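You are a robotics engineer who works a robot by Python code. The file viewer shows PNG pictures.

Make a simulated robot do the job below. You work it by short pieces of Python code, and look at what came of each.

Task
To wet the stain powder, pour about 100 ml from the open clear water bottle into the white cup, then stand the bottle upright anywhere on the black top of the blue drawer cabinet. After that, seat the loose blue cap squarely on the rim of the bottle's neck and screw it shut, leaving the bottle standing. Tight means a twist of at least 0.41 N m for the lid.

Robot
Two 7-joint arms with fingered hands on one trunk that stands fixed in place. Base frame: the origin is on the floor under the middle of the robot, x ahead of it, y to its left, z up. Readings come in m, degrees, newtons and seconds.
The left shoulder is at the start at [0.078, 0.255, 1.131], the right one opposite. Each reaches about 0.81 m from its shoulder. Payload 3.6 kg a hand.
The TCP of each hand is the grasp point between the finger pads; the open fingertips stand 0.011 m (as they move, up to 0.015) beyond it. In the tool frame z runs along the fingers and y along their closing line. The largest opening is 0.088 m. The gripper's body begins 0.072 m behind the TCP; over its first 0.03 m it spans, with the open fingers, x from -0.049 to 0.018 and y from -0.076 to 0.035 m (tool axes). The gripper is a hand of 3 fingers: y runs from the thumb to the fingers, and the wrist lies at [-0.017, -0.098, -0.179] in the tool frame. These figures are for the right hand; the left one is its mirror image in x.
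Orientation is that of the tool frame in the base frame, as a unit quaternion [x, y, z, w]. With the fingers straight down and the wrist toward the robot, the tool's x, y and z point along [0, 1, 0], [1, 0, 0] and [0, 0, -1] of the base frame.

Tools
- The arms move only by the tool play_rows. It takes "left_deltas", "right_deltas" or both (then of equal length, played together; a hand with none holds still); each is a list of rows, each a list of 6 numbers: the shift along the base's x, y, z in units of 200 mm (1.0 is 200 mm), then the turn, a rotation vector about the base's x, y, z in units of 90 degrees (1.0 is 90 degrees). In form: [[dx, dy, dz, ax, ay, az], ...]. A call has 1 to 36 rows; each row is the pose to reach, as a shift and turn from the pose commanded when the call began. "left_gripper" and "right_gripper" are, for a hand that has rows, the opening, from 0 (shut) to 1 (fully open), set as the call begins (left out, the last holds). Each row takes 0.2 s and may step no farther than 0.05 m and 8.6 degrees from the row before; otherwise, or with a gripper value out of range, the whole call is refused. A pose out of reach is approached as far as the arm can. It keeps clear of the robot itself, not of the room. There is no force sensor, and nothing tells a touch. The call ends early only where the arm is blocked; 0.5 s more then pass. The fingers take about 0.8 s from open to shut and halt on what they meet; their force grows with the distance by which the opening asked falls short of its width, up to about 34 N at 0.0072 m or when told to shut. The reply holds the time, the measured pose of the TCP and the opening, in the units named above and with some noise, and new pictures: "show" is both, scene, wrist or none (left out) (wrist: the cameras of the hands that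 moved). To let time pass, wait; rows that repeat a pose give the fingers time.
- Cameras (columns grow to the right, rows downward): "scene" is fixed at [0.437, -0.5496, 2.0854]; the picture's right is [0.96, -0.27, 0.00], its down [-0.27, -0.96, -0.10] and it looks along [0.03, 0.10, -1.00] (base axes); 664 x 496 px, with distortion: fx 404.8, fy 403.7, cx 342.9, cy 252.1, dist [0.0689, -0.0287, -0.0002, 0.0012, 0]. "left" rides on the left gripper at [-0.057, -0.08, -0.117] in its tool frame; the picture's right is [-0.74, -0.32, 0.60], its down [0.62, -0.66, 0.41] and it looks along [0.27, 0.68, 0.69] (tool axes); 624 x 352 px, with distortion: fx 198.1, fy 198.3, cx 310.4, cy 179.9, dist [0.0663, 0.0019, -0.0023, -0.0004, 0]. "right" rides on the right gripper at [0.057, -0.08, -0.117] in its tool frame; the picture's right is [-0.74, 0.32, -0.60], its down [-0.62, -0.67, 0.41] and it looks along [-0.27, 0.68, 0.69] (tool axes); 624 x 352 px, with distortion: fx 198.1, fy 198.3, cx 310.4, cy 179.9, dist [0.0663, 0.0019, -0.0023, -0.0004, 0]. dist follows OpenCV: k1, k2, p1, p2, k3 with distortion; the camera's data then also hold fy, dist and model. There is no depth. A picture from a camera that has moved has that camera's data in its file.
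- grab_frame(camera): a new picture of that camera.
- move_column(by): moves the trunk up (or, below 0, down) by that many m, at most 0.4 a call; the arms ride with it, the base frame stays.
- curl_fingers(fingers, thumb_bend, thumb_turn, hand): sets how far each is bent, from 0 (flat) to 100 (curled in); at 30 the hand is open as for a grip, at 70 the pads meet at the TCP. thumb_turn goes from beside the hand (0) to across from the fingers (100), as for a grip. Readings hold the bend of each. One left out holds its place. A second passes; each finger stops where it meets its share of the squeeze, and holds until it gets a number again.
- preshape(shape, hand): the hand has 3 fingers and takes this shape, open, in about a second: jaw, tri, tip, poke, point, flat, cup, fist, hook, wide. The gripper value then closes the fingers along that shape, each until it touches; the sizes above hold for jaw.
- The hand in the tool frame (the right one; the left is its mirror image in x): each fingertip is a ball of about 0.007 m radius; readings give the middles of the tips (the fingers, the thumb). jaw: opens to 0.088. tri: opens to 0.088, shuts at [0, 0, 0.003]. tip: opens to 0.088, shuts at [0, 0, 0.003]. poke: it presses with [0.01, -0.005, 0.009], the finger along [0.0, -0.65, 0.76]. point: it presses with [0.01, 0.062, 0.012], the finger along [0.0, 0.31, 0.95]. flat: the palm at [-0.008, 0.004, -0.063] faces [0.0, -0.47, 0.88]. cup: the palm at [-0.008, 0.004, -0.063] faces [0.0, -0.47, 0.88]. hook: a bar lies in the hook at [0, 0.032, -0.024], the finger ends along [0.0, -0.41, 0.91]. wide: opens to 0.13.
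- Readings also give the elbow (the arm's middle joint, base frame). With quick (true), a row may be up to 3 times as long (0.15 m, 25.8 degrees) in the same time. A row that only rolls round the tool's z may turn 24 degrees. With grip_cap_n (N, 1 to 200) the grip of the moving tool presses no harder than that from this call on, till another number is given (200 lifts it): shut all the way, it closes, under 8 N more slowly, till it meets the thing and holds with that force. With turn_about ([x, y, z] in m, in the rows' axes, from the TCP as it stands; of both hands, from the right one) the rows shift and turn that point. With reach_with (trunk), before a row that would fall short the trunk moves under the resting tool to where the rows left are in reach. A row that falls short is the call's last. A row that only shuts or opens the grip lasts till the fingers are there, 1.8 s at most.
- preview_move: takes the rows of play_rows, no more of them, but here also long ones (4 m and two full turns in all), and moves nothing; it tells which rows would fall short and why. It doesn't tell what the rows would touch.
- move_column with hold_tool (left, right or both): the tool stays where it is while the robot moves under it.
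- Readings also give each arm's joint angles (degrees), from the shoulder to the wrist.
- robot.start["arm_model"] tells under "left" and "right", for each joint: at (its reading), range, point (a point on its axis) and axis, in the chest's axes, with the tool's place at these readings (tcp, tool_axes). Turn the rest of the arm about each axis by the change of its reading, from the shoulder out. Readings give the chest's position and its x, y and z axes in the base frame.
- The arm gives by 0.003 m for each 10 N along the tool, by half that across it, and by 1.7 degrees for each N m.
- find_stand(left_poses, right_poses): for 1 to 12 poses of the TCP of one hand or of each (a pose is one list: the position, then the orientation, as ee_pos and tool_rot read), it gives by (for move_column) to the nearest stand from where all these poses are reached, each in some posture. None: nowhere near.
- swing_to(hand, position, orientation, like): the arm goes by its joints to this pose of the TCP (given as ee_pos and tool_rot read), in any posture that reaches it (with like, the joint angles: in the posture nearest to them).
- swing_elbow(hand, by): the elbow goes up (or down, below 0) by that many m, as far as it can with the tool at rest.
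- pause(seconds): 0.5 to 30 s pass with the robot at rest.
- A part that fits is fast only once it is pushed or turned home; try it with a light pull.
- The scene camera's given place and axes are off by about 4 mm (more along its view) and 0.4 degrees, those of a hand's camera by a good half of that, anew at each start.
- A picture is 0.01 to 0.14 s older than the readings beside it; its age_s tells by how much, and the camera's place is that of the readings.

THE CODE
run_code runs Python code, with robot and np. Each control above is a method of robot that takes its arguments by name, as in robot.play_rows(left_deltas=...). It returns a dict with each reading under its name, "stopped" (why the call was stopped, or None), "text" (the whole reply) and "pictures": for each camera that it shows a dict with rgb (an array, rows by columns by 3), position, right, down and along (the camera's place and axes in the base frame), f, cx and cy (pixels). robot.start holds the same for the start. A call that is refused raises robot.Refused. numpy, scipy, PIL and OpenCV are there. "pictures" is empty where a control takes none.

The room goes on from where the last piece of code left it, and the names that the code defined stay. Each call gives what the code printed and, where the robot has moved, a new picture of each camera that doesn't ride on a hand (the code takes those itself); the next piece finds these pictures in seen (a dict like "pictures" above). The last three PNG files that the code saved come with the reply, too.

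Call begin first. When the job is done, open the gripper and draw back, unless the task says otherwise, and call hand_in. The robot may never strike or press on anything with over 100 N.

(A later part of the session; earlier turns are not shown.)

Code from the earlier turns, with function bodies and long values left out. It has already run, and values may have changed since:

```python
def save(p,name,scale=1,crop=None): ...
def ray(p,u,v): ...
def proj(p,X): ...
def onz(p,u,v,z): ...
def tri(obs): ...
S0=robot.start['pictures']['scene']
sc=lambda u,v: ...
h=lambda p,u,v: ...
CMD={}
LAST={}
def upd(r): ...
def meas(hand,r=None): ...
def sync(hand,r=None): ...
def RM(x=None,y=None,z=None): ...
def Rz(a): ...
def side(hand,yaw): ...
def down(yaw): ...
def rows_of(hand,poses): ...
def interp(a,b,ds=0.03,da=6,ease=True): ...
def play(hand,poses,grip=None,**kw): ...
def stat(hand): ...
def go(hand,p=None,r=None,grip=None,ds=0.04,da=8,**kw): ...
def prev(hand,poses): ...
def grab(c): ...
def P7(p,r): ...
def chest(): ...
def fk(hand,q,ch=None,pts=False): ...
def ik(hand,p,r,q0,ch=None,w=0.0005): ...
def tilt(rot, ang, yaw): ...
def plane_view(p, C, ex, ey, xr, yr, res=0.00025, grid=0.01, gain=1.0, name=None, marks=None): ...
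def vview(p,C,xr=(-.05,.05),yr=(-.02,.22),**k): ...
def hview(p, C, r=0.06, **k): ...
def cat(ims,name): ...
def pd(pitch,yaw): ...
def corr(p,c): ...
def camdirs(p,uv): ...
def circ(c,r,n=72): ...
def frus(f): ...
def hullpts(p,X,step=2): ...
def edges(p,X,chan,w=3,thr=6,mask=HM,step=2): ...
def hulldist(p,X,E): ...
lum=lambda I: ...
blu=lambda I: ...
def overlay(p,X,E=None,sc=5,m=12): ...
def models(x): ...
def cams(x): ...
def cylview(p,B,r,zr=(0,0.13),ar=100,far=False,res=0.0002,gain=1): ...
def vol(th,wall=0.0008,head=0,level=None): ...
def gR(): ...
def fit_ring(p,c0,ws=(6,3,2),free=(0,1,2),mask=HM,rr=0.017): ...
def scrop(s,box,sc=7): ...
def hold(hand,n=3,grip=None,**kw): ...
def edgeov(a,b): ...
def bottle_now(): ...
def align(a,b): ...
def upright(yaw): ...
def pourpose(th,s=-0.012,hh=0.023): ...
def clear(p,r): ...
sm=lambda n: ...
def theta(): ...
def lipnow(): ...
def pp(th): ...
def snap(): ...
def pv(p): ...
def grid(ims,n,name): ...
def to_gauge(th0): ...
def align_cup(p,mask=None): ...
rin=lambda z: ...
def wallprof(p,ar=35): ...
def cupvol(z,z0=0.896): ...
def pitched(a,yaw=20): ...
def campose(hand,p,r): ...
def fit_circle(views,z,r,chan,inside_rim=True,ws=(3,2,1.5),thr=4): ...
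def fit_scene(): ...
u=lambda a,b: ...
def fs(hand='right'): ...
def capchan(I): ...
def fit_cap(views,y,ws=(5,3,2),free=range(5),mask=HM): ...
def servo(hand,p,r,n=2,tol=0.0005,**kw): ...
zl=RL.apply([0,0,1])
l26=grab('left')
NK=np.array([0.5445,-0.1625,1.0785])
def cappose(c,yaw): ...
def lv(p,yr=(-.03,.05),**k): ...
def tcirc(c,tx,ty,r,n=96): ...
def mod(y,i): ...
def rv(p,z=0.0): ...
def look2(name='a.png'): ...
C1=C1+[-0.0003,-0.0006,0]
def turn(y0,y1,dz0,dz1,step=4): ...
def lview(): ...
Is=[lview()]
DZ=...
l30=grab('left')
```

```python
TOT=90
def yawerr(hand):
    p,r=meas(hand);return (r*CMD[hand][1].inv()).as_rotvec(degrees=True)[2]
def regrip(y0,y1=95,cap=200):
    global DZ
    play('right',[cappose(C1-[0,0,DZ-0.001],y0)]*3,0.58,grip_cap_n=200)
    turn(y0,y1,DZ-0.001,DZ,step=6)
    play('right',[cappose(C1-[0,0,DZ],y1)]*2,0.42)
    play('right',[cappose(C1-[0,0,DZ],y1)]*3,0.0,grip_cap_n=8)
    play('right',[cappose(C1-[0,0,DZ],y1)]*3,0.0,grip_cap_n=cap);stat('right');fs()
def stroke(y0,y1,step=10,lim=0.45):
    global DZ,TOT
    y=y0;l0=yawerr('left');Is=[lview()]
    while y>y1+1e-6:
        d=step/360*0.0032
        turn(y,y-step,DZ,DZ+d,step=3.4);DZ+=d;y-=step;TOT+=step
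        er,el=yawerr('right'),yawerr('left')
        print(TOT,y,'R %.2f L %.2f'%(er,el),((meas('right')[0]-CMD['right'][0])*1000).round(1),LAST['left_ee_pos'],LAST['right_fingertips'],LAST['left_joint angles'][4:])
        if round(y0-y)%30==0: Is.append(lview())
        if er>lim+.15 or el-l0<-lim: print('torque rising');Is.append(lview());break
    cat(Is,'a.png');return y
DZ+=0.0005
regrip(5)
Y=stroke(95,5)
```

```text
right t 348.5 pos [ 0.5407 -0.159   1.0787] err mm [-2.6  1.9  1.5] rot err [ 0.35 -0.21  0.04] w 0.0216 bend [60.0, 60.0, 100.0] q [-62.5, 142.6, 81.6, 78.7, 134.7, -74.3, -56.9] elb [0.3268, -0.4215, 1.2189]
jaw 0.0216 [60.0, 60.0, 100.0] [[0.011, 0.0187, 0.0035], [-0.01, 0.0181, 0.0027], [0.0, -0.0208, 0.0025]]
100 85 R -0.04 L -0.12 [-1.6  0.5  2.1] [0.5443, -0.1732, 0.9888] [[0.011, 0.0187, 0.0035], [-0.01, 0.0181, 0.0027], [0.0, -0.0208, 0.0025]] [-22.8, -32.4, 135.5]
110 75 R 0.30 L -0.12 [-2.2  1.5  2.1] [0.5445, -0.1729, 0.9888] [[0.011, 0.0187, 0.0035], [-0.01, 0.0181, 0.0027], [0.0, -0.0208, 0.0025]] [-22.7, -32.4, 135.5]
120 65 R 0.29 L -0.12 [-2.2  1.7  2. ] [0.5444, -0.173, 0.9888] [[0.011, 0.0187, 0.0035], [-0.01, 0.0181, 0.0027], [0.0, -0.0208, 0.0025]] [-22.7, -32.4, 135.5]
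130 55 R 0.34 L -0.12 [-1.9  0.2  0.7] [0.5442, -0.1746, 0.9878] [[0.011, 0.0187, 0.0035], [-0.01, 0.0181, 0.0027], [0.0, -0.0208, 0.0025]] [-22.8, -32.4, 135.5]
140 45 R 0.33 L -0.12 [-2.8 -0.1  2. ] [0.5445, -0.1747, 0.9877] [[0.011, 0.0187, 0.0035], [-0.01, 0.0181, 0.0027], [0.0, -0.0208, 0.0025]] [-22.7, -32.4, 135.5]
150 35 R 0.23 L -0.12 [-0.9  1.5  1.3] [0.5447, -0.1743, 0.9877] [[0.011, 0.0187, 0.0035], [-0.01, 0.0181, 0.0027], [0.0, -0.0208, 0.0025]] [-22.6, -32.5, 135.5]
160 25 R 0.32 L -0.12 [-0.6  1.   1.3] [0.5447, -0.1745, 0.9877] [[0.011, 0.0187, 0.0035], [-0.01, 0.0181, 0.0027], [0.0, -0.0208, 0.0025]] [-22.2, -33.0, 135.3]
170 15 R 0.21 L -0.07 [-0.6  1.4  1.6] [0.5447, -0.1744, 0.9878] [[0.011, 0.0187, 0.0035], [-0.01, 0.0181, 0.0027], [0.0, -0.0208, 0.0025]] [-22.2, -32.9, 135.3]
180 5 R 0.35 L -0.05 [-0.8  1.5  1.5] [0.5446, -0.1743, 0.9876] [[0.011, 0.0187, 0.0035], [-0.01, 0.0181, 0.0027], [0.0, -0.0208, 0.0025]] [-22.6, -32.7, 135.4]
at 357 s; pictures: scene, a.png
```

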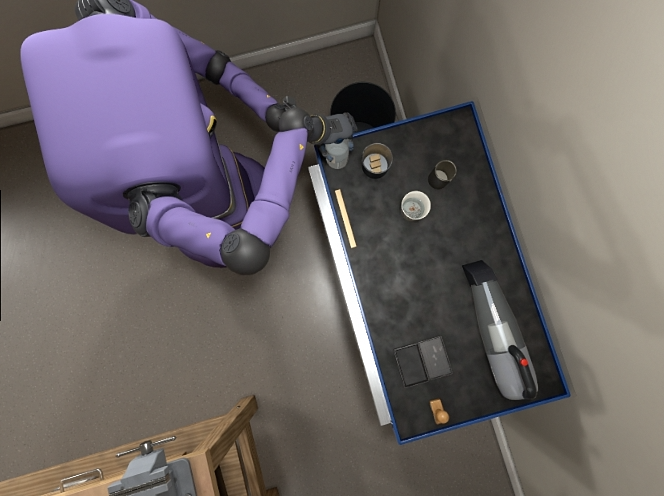

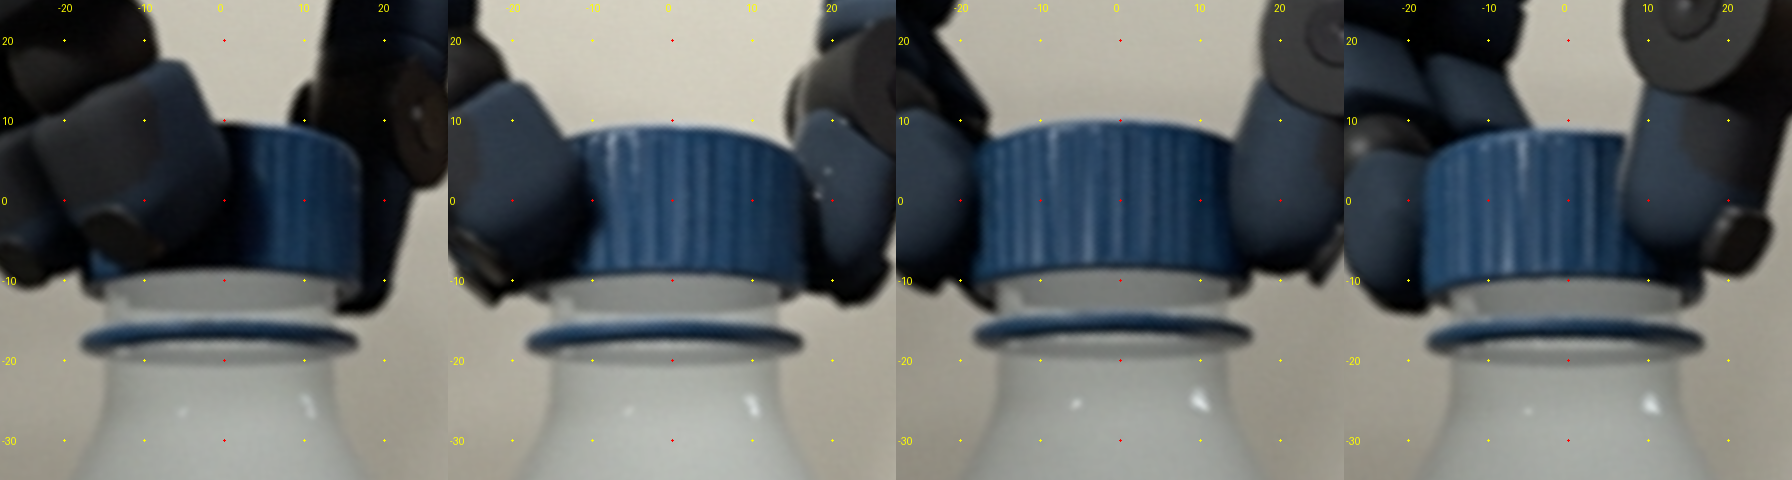

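```python
regrip(Y)
l31=grab('left')
Y=stroke(95,5)
```

```text
right t 365.2 pos [ 0.5417 -0.1614  1.0773] err mm [-1.6 -0.5  0.9] rot err [0.34 0.13 0.27] w 0.022 bend [59.0, 60.0, 100.0] q [-61.8, 142.8, 80.5, 78.3, 135.7, -74.4, -57.4] elb [0.3249, -0.4175, 1.2235]
jaw 0.022 [59.0, 60.0, 100.0] [[0.0098, 0.0193, 0.0034], [-0.0097, 0.0191, 0.0023], [-0.0005, -0.02, 0.0027]]
190 85 R 0.41 L -0.12 [-2.3 -0.2  0.9] [0.5445, -0.1745, 0.989] [[0.0098, 0.0193, 0.0034], [-0.0097, 0.0191, 0.0023], [-0.0005, -0.02, 0.0027]] [-22.6, -32.6, 135.3]
200 75 R 0.18 L -0.00 [-1.7 -1.   1. ] [0.545, -0.1749, 0.9888] [[0.0098, 0.0193, 0.0034], [-0.0097, 0.0191, 0.0023], [-0.0005, -0.02, 0.0027]] [-22.6, -32.6, 135.3]
210 65 R 0.18 L -0.12 [-2.  -0.3  0.8] [0.5447, -0.1746, 0.9886] [[0.0098, 0.0193, 0.0034], [-0.0097, 0.0191, 0.0023], [-0.0005, -0.02, 0.0027]] [-22.6, -32.6, 135.3]
220 55 R 0.34 L -0.12 [-1.7 -0.1  0.9] [0.5449, -0.1747, 0.9887] [[0.0098, 0.0193, 0.0034], [-0.0097, 0.0191, 0.0023], [-0.0005, -0.02, 0.0027]] [-22.6, -32.6, 135.3]
230 45 R 0.23 L -0.05 [-1.9 -0.   1. ] [0.5449, -0.1745, 0.9887] [[0.0098, 0.0193, 0.0034], [-0.0097, 0.0191, 0.0023], [-0.0005, -0.02, 0.0027]] [-22.5, -32.7, 135.2]
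240 35 R 0.23 L -0.05 [-2.  -0.7  0.5] [0.5449, -0.1748, 0.9887] [[0.0098, 0.0193, 0.0034], [-0.0097, 0.0191, 0.0023], [-0.0005, -0.02, 0.0027]] [-22.4, -32.7, 135.2]
250 25 R 0.32 L -0.18 [-1.1  1.1  0.2] [0.545, -0.1747, 0.9887] [[0.0098, 0.0193, 0.0034], [-0.0097, 0.0191, 0.0023], [-0.0008, -0.0197, 0.0024]] [-22.4, -32.2, 135.4]
260 15 R 0.11 L -0.41 [-1.5  1.4  0.1] [0.5448, -0.1748, 0.9887] [[0.0098, 0.0193, 0.0034], [-0.0097, 0.0191, 0.0023], [-0.0029, -0.02, 0.0024]] [-22.2, -32.1, 135.3]
270 5 R 0.59 L -0.64 [-1.6  1.7  2.4] [0.5446, -0.1748, 0.9888] [[0.0098, 0.0193, 0.0034], [-0.0097, 0.0191, 0.0023], [-0.0035, -0.02, 0.0028]] [-21.8, -32.2, 135.2]
torque rising
at 373 s; pictures: scene
```

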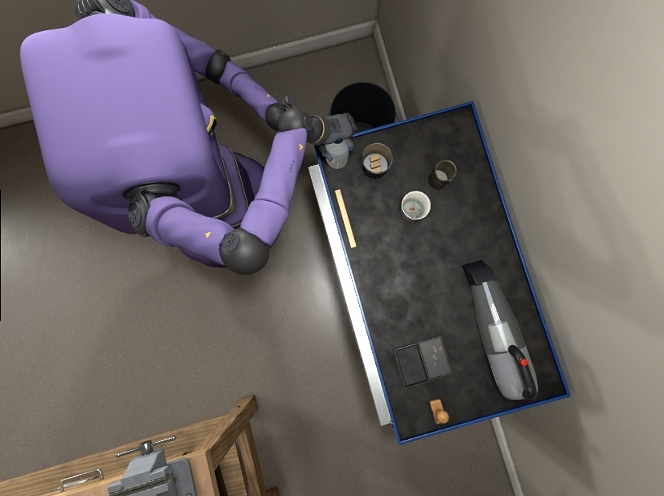

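```python
Is=[lview()];LS=[grab('left')]
def avgerr(n=2):
    e=[]
    for i in range(n): upd(robot.pause(seconds=0.5));e.append((yawerr('right'),yawerr('left')))
    return np.mean(e,0)
print(avgerr())
for k in range(4):
    turn(Y,Y-4,DZ,DZ,step=2);Y-=4;TOT+=4
    e=avgerr();print(TOT,Y,e.round(2),LAST['right_fingertips'],LAST['left_fingertips'],LAST['left_joint angles'],LAST['right_joint angles'])
    Is.append(lview());LS.append(grab('left'))
    if e[1]<-1.15: break
cat(Is,'t1.png');edgeov(l31,LS[-1]).save('t2.png')
```

```text
[ 0.67623733 -0.7499673 ]
274 1 [ 0.78 -0.88] [[0.0098, 0.0193, 0.0034], [-0.0097, 0.0191, 0.0023], [-0.0003, -0.0206, 0.0017]] [[-0.0102, 0.033, 0.0032], [0.0103, 0.0329, 0.0037], [0.0008, -0.0312, 0.0013]] [42.5, -2.7, -55.8, 91.8, -21.6, -32.0, 135.2] [-41.7, 143.2, 62.6, 110.3, 83.1, -64.2, 72.8]
278 -3 [ 0.89 -0.99] [[0.0098, 0.0193, 0.0034], [-0.0097, 0.0191, 0.0023], [-0.0012, -0.0199, 0.002]] [[-0.0102, 0.033, 0.0032], [0.0103, 0.0329, 0.0037], [0.0008, -0.0312, 0.0013]] [42.9, -2.6, -56.0, 92.2, -21.1, -32.4, 135.0] [-41.4, 143.9, 63.0, 110.3, 82.9, -66.7, 76.9]
282 -7 [ 0.92 -0.93] [[0.0098, 0.0193, 0.0034], [-0.0097, 0.0191, 0.0023], [-0.0003, -0.0196, 0.0021]] [[-0.0102, 0.033, 0.0032], [0.0103, 0.0329, 0.0037], [0.0008, -0.0312, 0.0013]] [43.0, -2.5, -56.0, 92.2, -20.9, -32.3, 135.0] [-40.8, 145.4, 62.4, 110.1, 82.7, -68.6, 81.3]
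286 -11 [ 1.34 -1.11] [[0.0098, 0.0193, 0.0034], [-0.0097, 0.0191, 0.0023], [0.0007, -0.0211, 0.0016]] [[-0.0102, 0.033, 0.0032], [0.0103, 0.0329, 0.0037], [0.0008, -0.0312, 0.0013]] [42.9, -2.5, -56.0, 92.0, -21.0, -32.0, 135.1] [-43.4, 145.4, 65.4, 109.7, 81.2, -72.7, 84.6]
at 381 s; pictures: scene, t2.png
```

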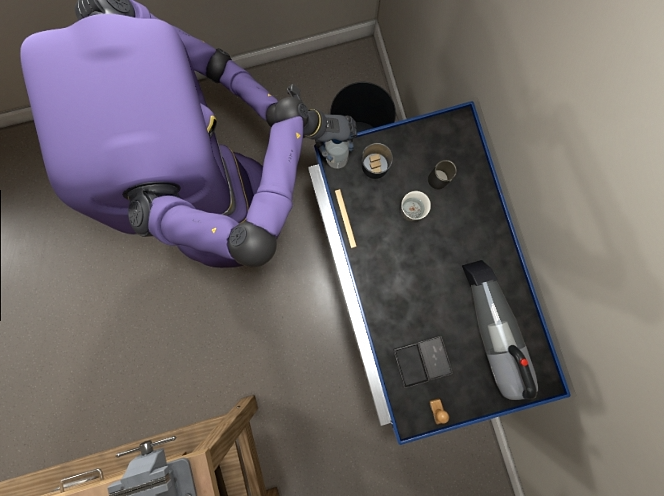

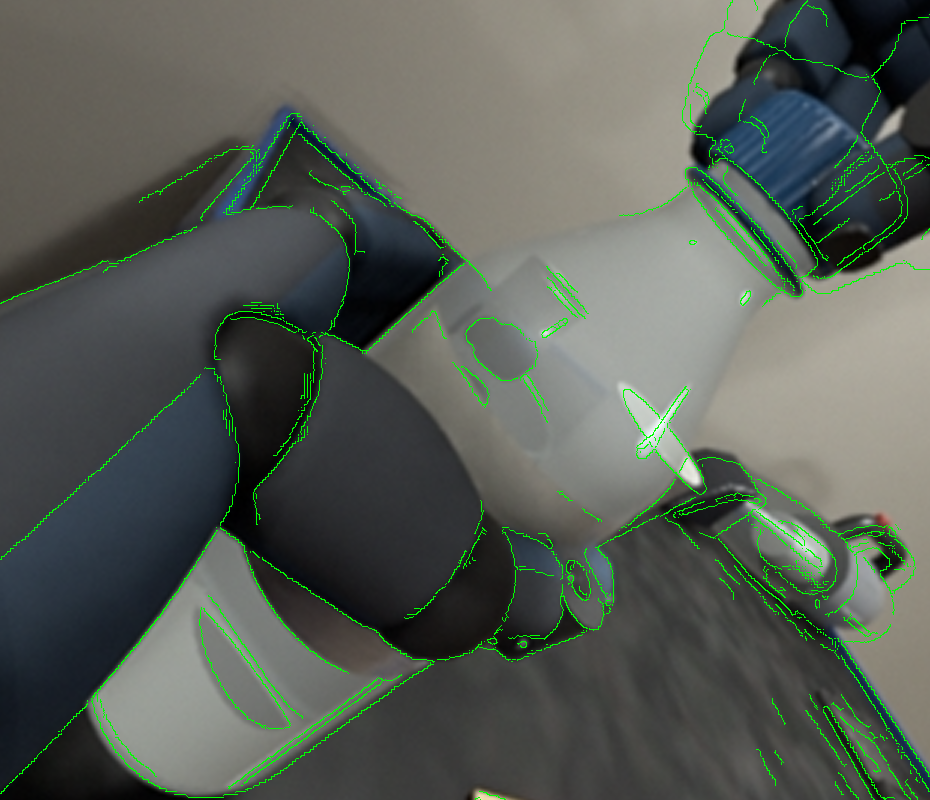

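```python
grid(Is,3,'t1.png')
play('right',[cappose(C1-[0,0,DZ],Y+1)]*2)
regrip(Y+1,55);Y=55
e0=avgerr(3);print('unloaded',e0.round(2))
Is=[lview()];LS=[grab('left')]
for k in range(8):
    turn(Y,Y-3,DZ,DZ,step=1.5);Y-=3
    e=avgerr();print(Y,(e-e0).round(2),'Nm',(abs(e-e0)/1.7).round(2),LAST['right_fingertips'][2])
    Is.append(lview());LS.append(grab('left'))
    if (e-e0)[1]<-1.05: break
grid(Is,4,'t2.png');edgeov(LS[0],LS[-1]).save('t3.png')
```

```text
right t 389.5 pos [ 0.5419 -0.1605  1.0775] err mm [-1.8  0.5  1.9] rot err [ 0.33 -0.1   0.09] w 0.0215 bend [59.0, 62.0, 100.0] q [-53.7, 135.0, 74.0, 98.3, 113.0, -54.2, -5.3] elb [0.2926, -0.4561, 1.2405]
jaw 0.0215 [59.0, 62.0, 100.0] [[0.0103, 0.0189, 0.0028], [-0.0103, 0.0189, 0.0031], [-0.0019, -0.0211, 0.0019]]
unloaded [0.12 0.29]
52 [ 0.17 -0.29] Nm [0.1  0.17] [0.0007, -0.0213, 0.002]
49 [ 0.02 -0.52] Nm [0.01 0.31] [-0.0002, -0.0213, 0.0022]
46 [ 0.19 -0.58] Nm [0.11 0.34] [-0.001, -0.0197, 0.0028]
43 [ 0.36 -0.81] Nm [0.21 0.48] [-0.0004, -0.0199, 0.0022]
40 [ 0.69 -1.01] Nm [0.41 0.6 ] [-0.0012, -0.0206, 0.0018]
37 [ 0.93 -1.28] Nm [0.54 0.75] [-0.0014, -0.0194, 0.0022]
at 402 s; pictures: scene, t1.png, t2.png, t3.png
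```

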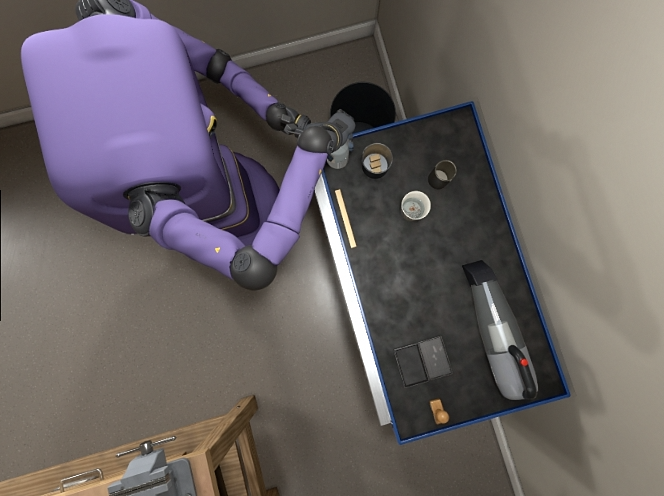

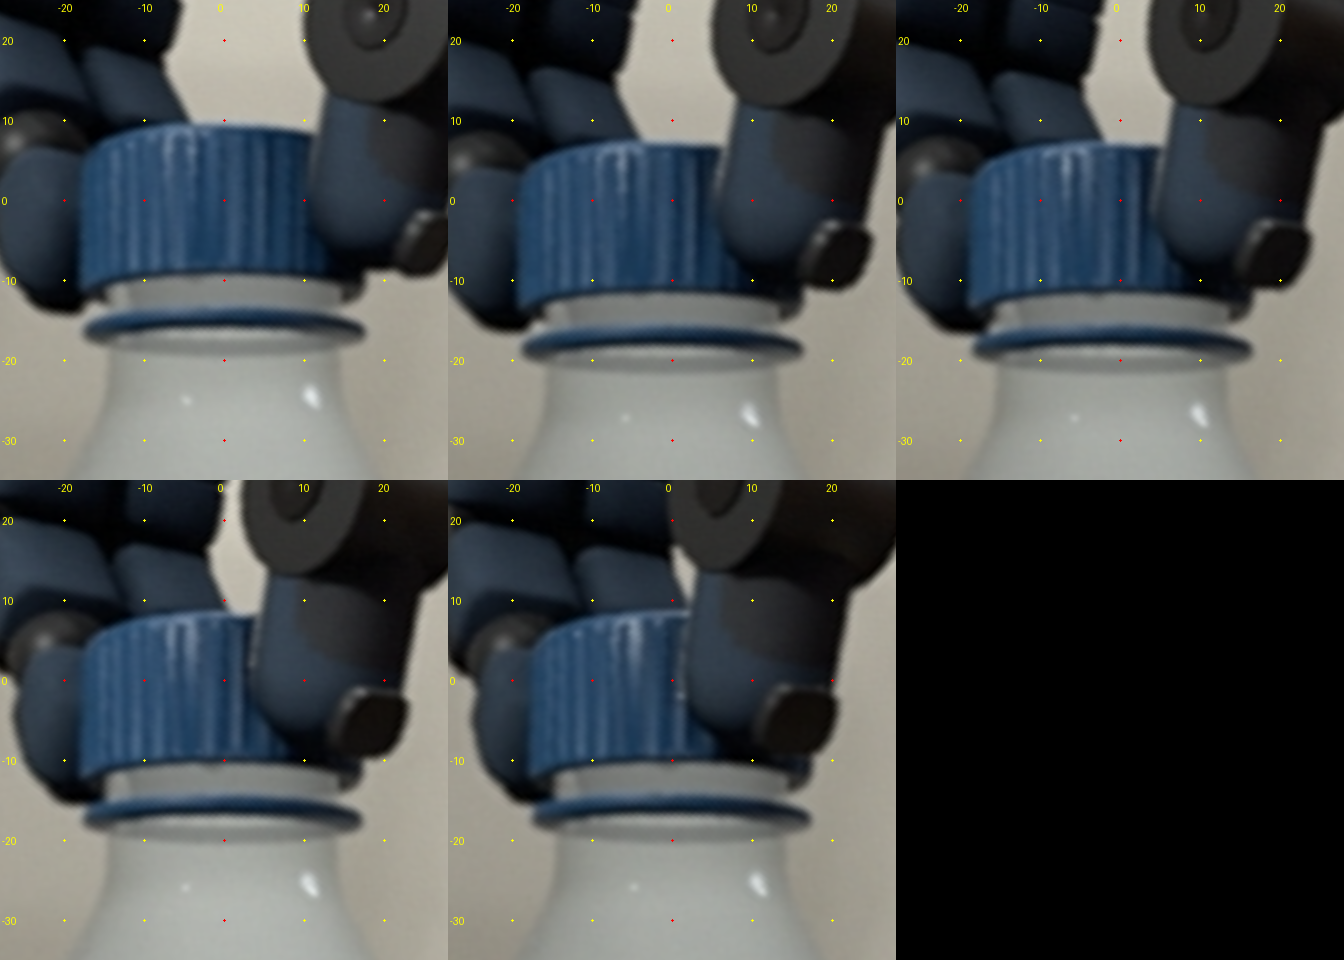

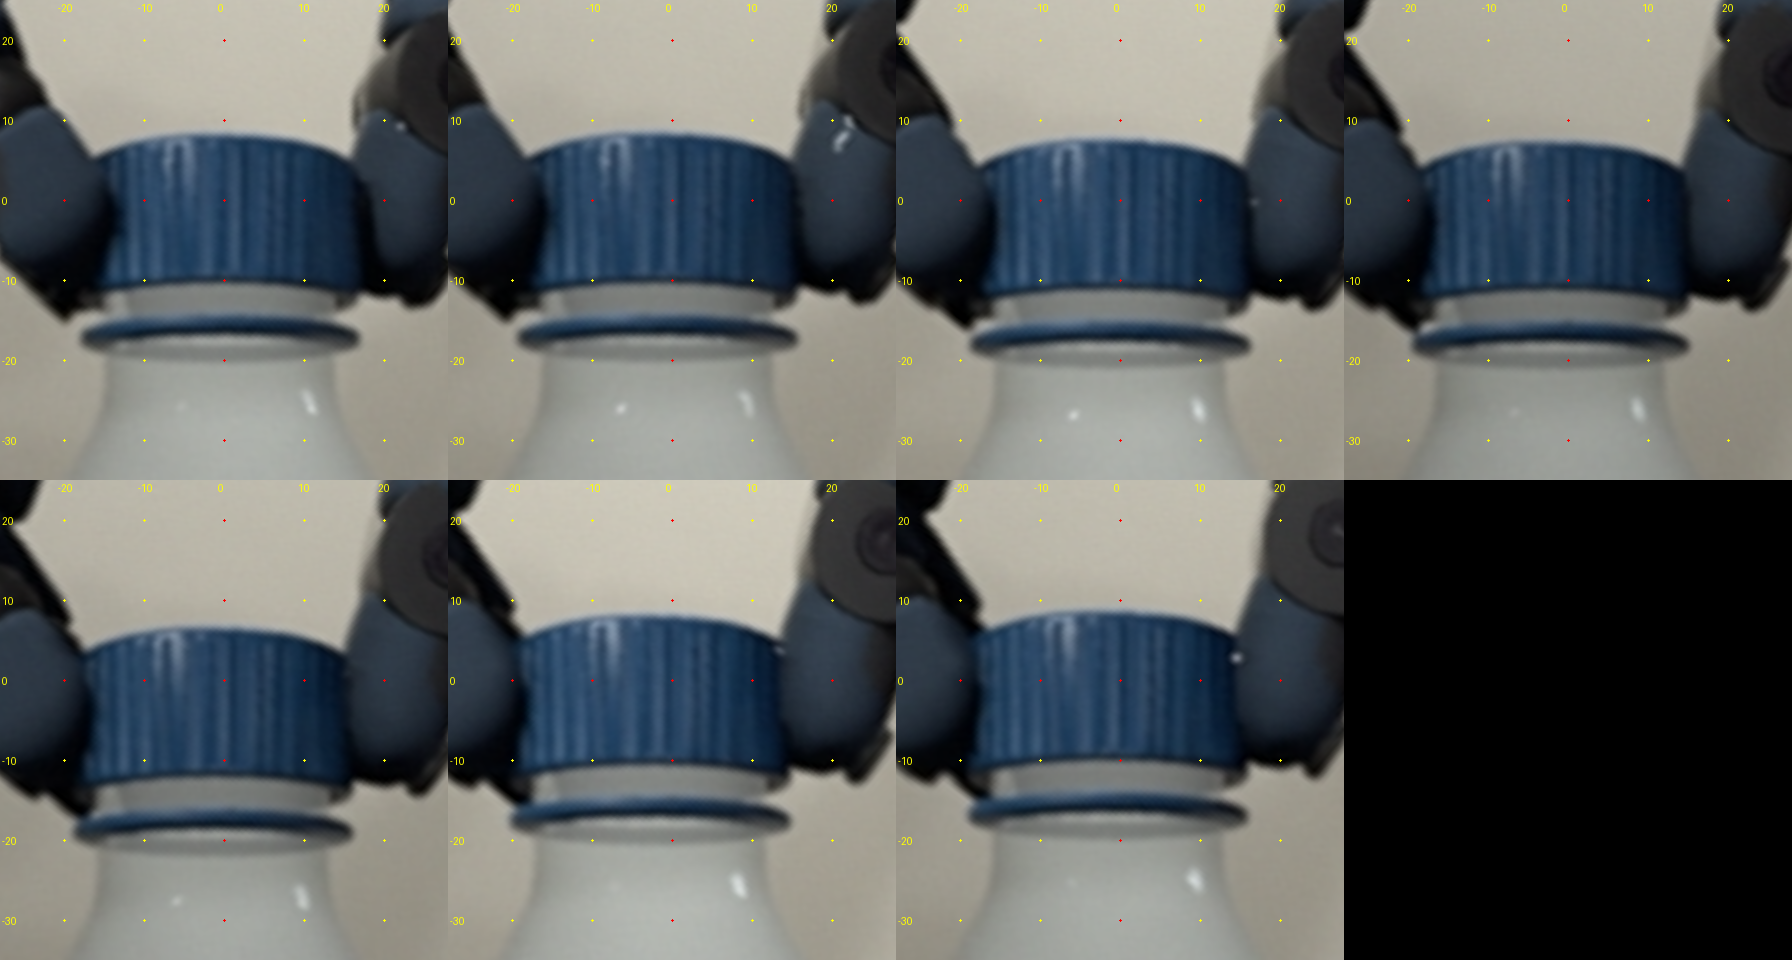

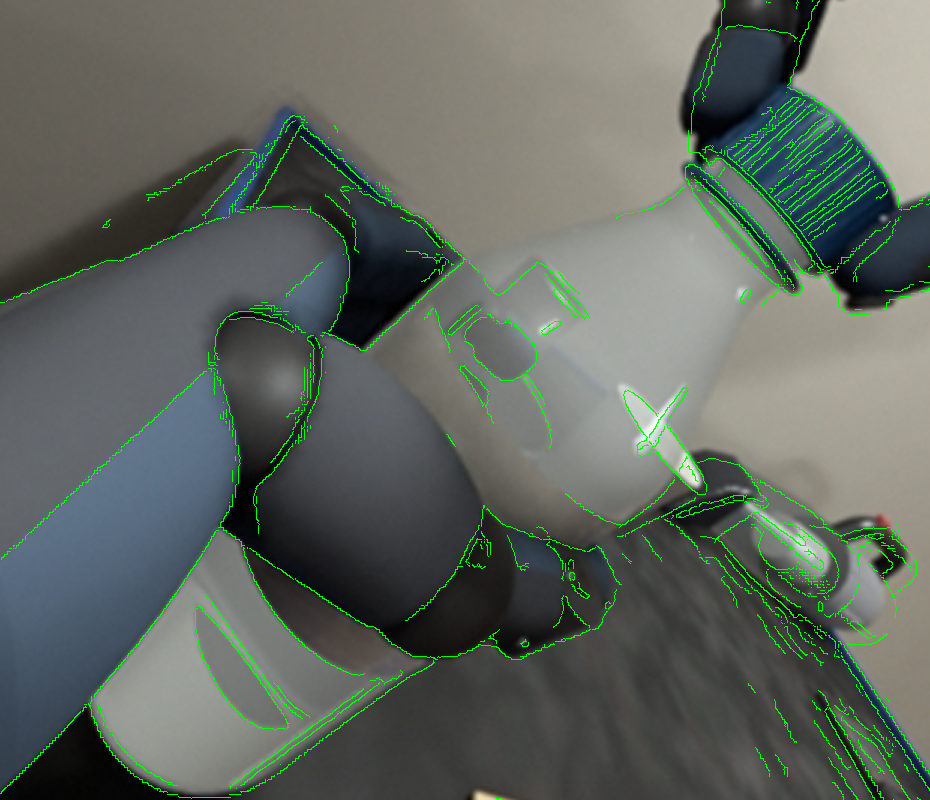

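```python
turn(Y,Y-4,DZ,DZ,step=1.5);Y-=4
e=avgerr(3);print(e.round(2),'Nm (abs)',(abs(e-[0.1,-0.08])/1.7).round(2))
play('right',[cappose(C1-[0,0,DZ-0.001],Y)]*3,0.0,grip_cap_n=10)
play('right',[cappose(C1-[0,0,DZ-0.001],Y)]*3,0.7,grip_cap_n=200);fs()
go('right',CMD['right'][0]+[0,0,0.07],ds=0.02)
upd(robot.pause(seconds=0.5));l40=grab('left');r40=gR();stat('left')
cat([vview(l40,NK,xr=(-.04,.04),yr=(-.06,.03),res=0.000125),vview(l40,np.r_[NK[:2],0.893],yr=(-.04,.21),res=0.0003),scrop(r40,(180,150,380,330),4)],'a.png')
```

```text
[ 1.21 -1.16] Nm (abs) [0.65 0.63]
jaw 0.0609 [42.0, 43.0, 99.0] [[0.0099, 0.0377, 0.0038], [-0.0102, 0.0384, 0.0036], [-0.0002, -0.0391, 0.0013]]
right t 408.1 pos [ 0.5415 -0.158   1.1486] err mm [-2.4  3.2  2. ] rot err [ 0.25 -0.26 -0.07] w 0.0609 bend [42.0, 43.0, 99.0] q [-39.4, 138.8, 68.6, 99.2, 107.2, -58.5, 23.6] elb [0.2721, -0.4409, 1.2985]
left t 408.6 pos [ 0.5443 -0.1737  0.9885] err mm [-3.3  3.5  1.5] rot err [ 0.03 -0.23 -0.07] w 0.0478 bend [47.0, 50.0, 99.0] q [42.1, -3.1, -55.5, 92.3, -22.6, -32.8, 135.2] elb [0.2641, 0.2127, 0.8839]
at 409 s; pictures: scene, a.png
```

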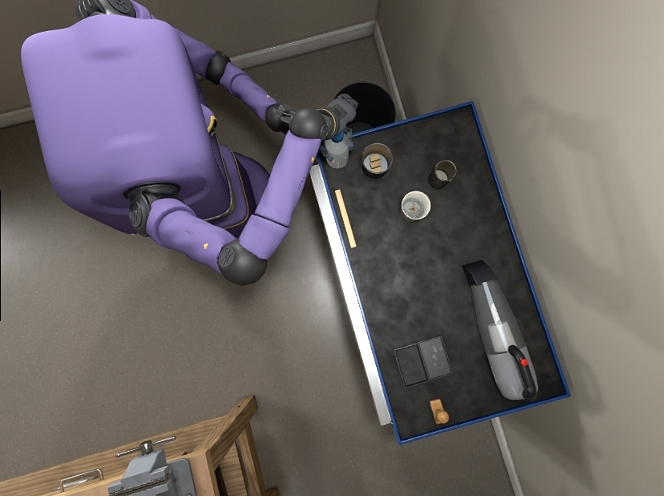

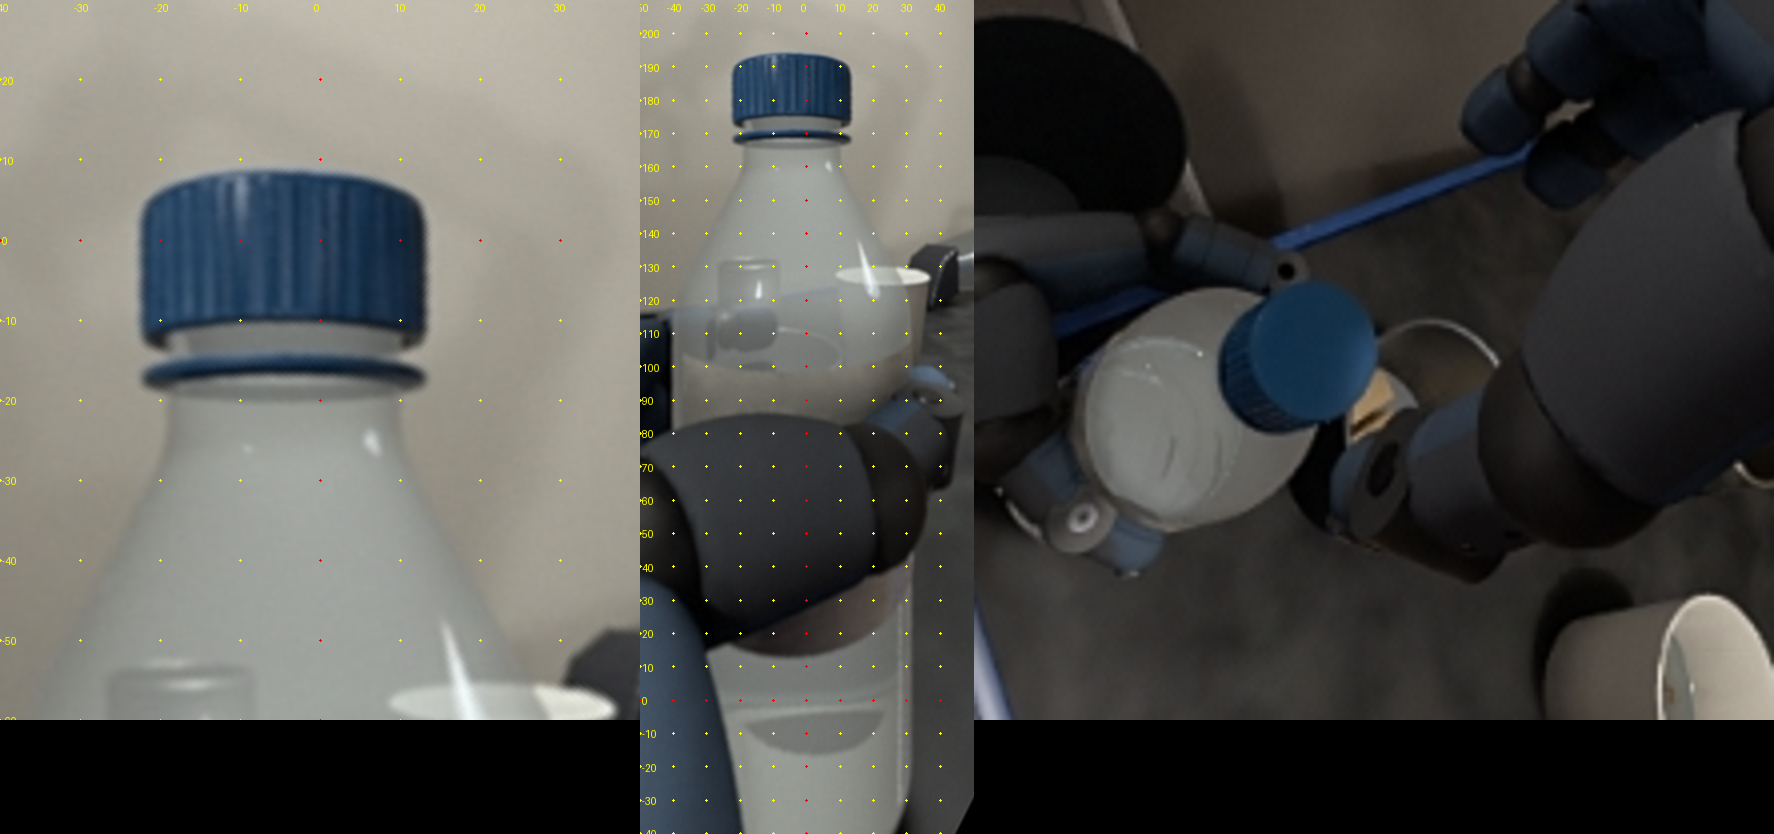

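```python
go('right',(0.47,-0.36,1.17),down(45),grip=1.0)
hold('left',3,0.0,grip_cap_n=8)
hold('left',4,0.8,grip_cap_n=200)
hold('left',4,1.0);fs('left')
l41=grab('left')
pl=CMD['left'][0].copy()
go('left',pl-0.03*zl+[0.001,0.001,0],ds=0.01)
go('left',pl-0.12*zl+[0,0,0.01],ds=0.02)
go('left',pl-0.18*zl+[-0.02,0,0.07],ds=0.03)
upd(robot.pause(seconds=2));l42=grab('left');r42=gR();s42=grab('scene')
Bf=np.r_[NK[:2],0.893]
cat([vview(l42,Bf,yr=(-.04,.22),res=0.0003),vview(r42,Bf,yr=(-.08,.25),res=0.0004,gain=1.3)],'a.png');save(r42,'b.png',2)
cat([scrop(S0,(300,85,585,455),3),scrop(s42,(300,85,585,455),3)],'c.png')
```

```text
right t 410.9 pos [ 0.4696 -0.3593  1.1721] err mm [-0.4  0.7  2.1] rot err [ 0.32 -0.13 -0.28] w 0.0828 bend [30.0, 34.0, 98.0] q [-34.1, 108.7, 72.3, 98.6, 118.9, -78.5, -14.4] elb [0.1669, -0.5397, 1.2253]
left t 411.9 pos [ 0.5444 -0.1738  0.9886] err mm [-3.2  3.4  1.6] rot err [ 0.03 -0.23 -0.07] w 0.0511 bend [46.0, 47.0, 100.0] q [42.2, -3.1, -55.5, 92.3, -22.4, -32.8, 135.2] elb [0.2644, 0.2136, 0.8849]
left t 413.4 pos [ 0.5443 -0.174   0.9886] err mm [-3.3  3.2  1.6] rot err [ 0.01 -0.11 -0.05] w 0.0701 bend [38.0, 38.0, 99.0] q [42.2, -3.1, -55.5, 92.3, -22.4, -32.9, 135.2] elb [0.2644, 0.2136, 0.8849]
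left t 415.0 pos [ 0.5443 -0.174   0.9886] err mm [-3.3  3.2  1.6] rot err [ 0.01 -0.11 -0.05] w 0.0876 bend [30.0, 30.0, 98.0] q [42.2, -3.1, -55.5, 92.3, -22.4, -32.9, 135.2] elb [0.2644, 0.2136, 0.8849]
jaw 0.0876 [30.0, 30.0, 98.0] [[-0.0092, 0.0509, 0.0033], [0.0102, 0.051, 0.003], [0.0009, -0.0519, 0.0006]]
left t 416.3 pos [ 0.5386 -0.1443  0.9899] err mm [-2.2  2.9  2.9] rot err [ 0.13 -0.1  -0.07] w 0.0876 bend [30.0, 30.0, 98.0] q [42.8, 3.5, -57.5, 98.4, -21.2, -34.6, 138.5] elb [0.2665, 0.2497, 0.8877]
left t 418.1 pos [ 0.5139 -0.058   0.997 ] err mm [-2.6  3.2  0. ] rot err [ 0.13 -0.1  -0.07] w 0.0876 bend [30.0, 30.0, 98.0] q [39.8, 19.3, -55.5, 115.5, -14.5, -37.0, 138.0] elb [0.2485, 0.3316, 0.8872]
left t 419.5 pos [4.7860e-01 2.0000e-04 1.0577e+00] err mm [-2.4  3.5  0.7] rot err [ 0.13 -0.1  -0.07] w 0.0876 bend [30.0, 30.0, 98.0] q [43.2, 31.0, -52.5, 132.6, -4.2, -46.5, 138.1] elb [0.2505, 0.3966, 0.9175]
at 422 s; pictures: scene, a.png, b.png, c.png
```

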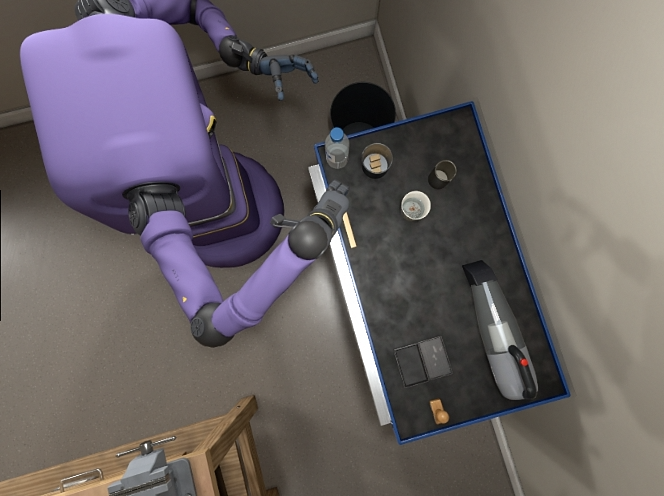

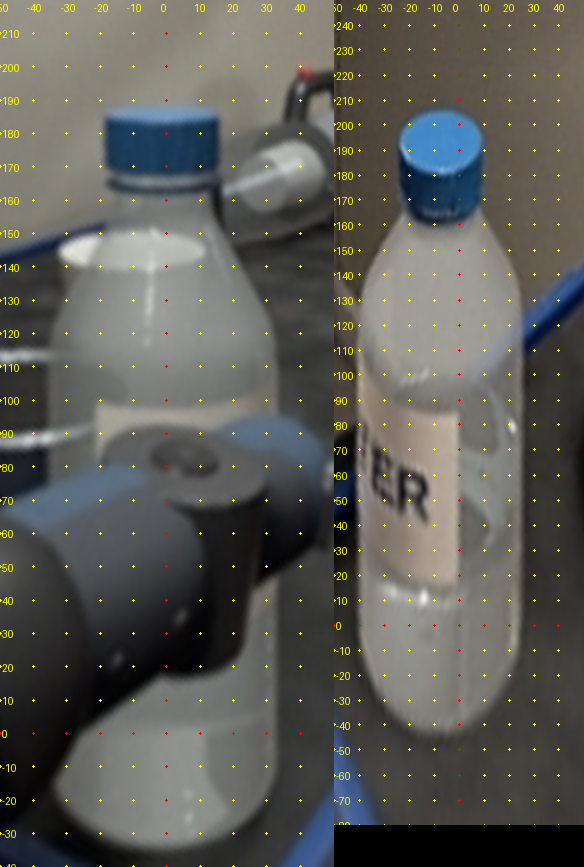

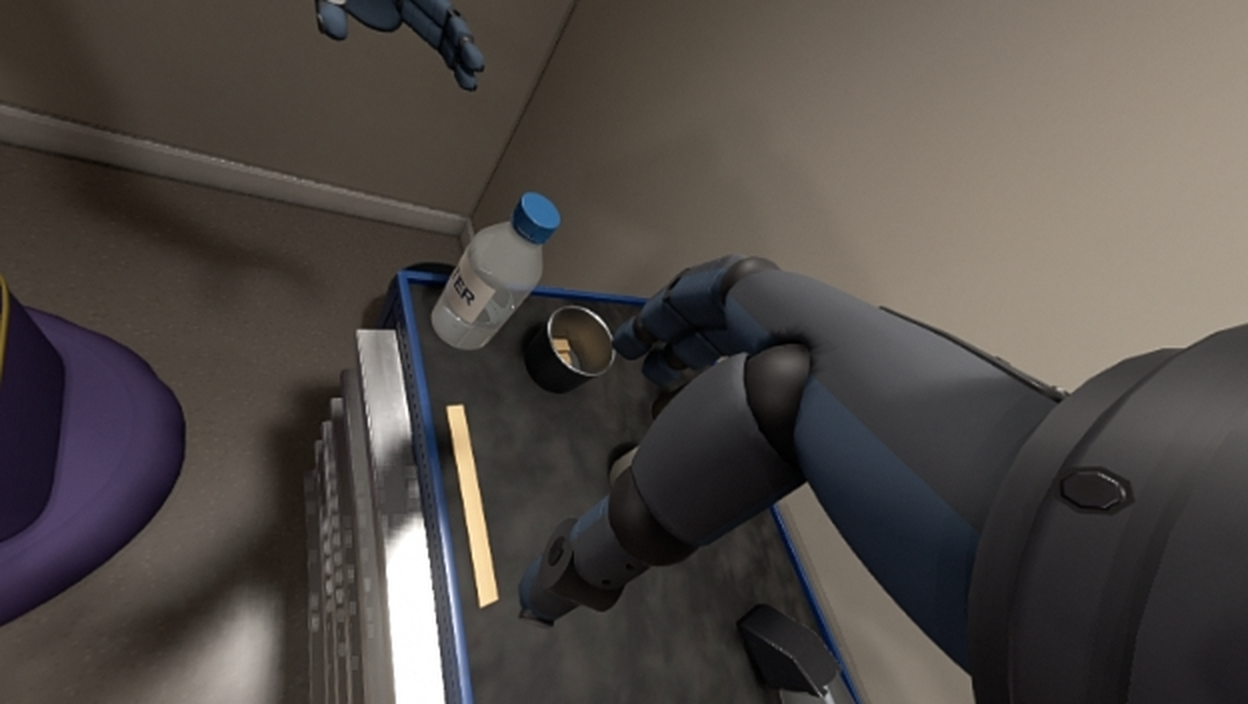

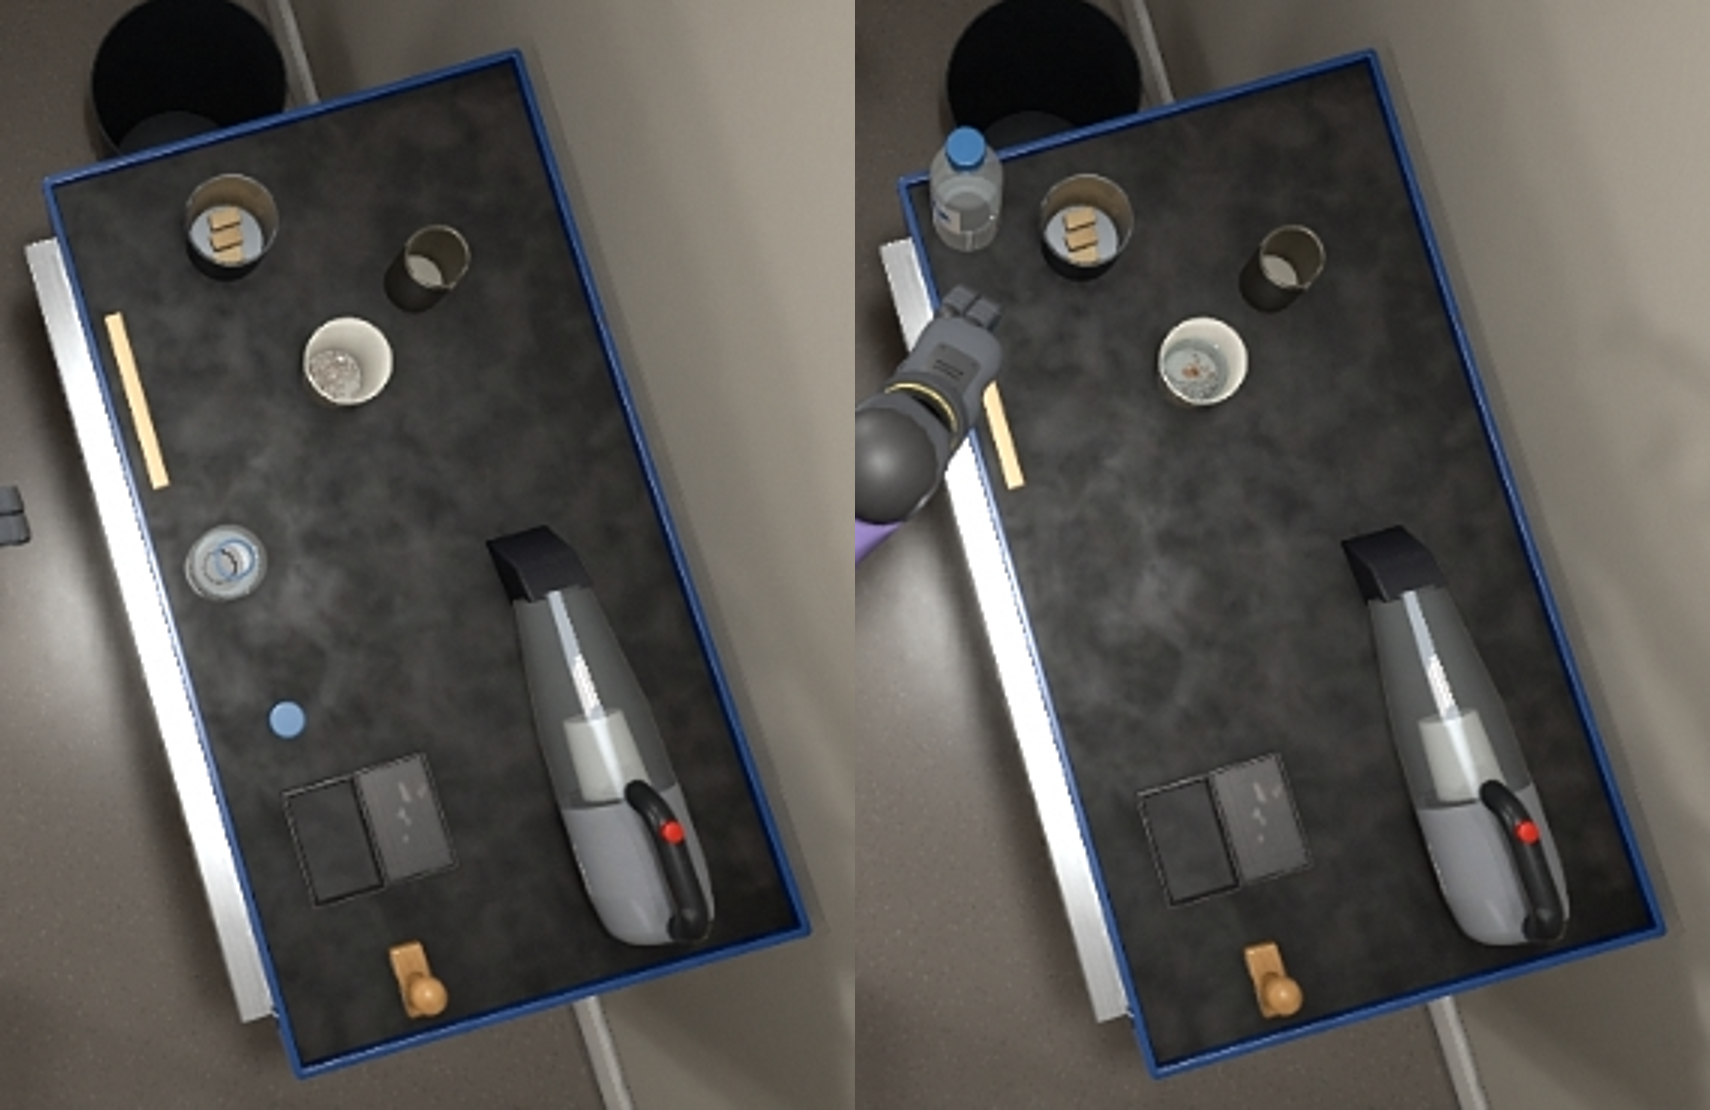

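```python
go('right',(0.58,-0.52,1.15),down(0));upd(robot.pause(seconds=0.5));r43=gR()
plane_view(r43,(0.68,-0.42,0.892),np.array([0,-1.,0]),np.array([1.,0,0]),(-.16,.16),(-.14,.14),res=0.0004,grid=None,gain=1.6,name='a.png')
go('right',(0.37,-0.48,1.22),down(0));upd(robot.pause(seconds=2));fs();fs('left')
```

```text
right t 423.8 pos [ 0.5786 -0.5195  1.1516] err mm [-1.4  0.5  1.6] rot err [ 0.08 -0.24  0.  ] w 0.0828 bend [30.0, 34.0, 98.0] q [-38.2, 116.3, 63.0, 69.5, 100.4, -70.8, 3.5] elb [0.2029, -0.5207, 1.2382]
right t 426.6 pos [ 0.3685 -0.4782  1.2205] err mm [-1.5  1.8  0.5] rot err [ 0.08 -0.08 -0.  ] w 0.0828 bend [30.0, 34.0, 98.0] q [-9.5, 93.4, 71.7, 106.5, 96.7, -105.2, 20.5] elb [0.1, -0.5652, 1.1787]
jaw 0.0828 [30.0, 34.0, 98.0] [[0.0097, 0.0514, 0.0041], [-0.0106, 0.0504, 0.0043], [0.0007, -0.0515, 0.001]]
jaw 0.0876 [30.0, 30.0, 98.0] [[-0.0092, 0.0509, 0.0033], [0.0102, 0.051, 0.003], [0.0009, -0.0519, 0.0006]]
at 429 s; pictures: scene, a.png
```

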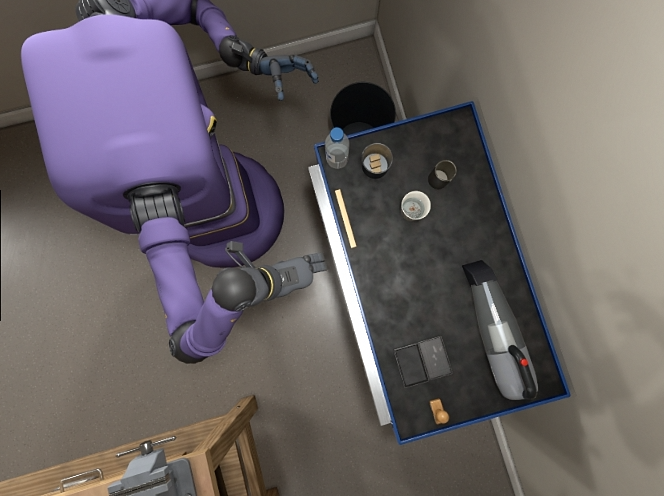

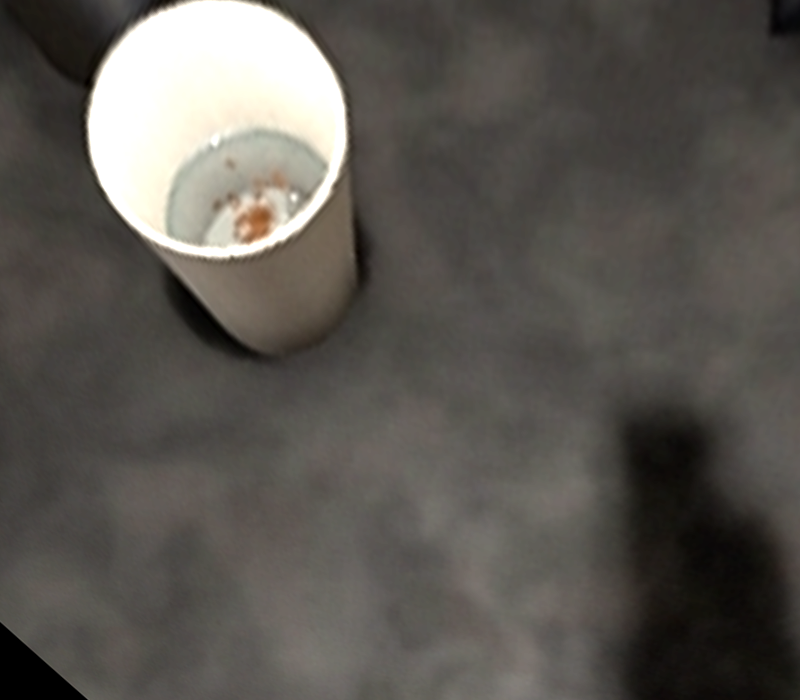

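Request:
hand_in()

```text
Handed in.
```

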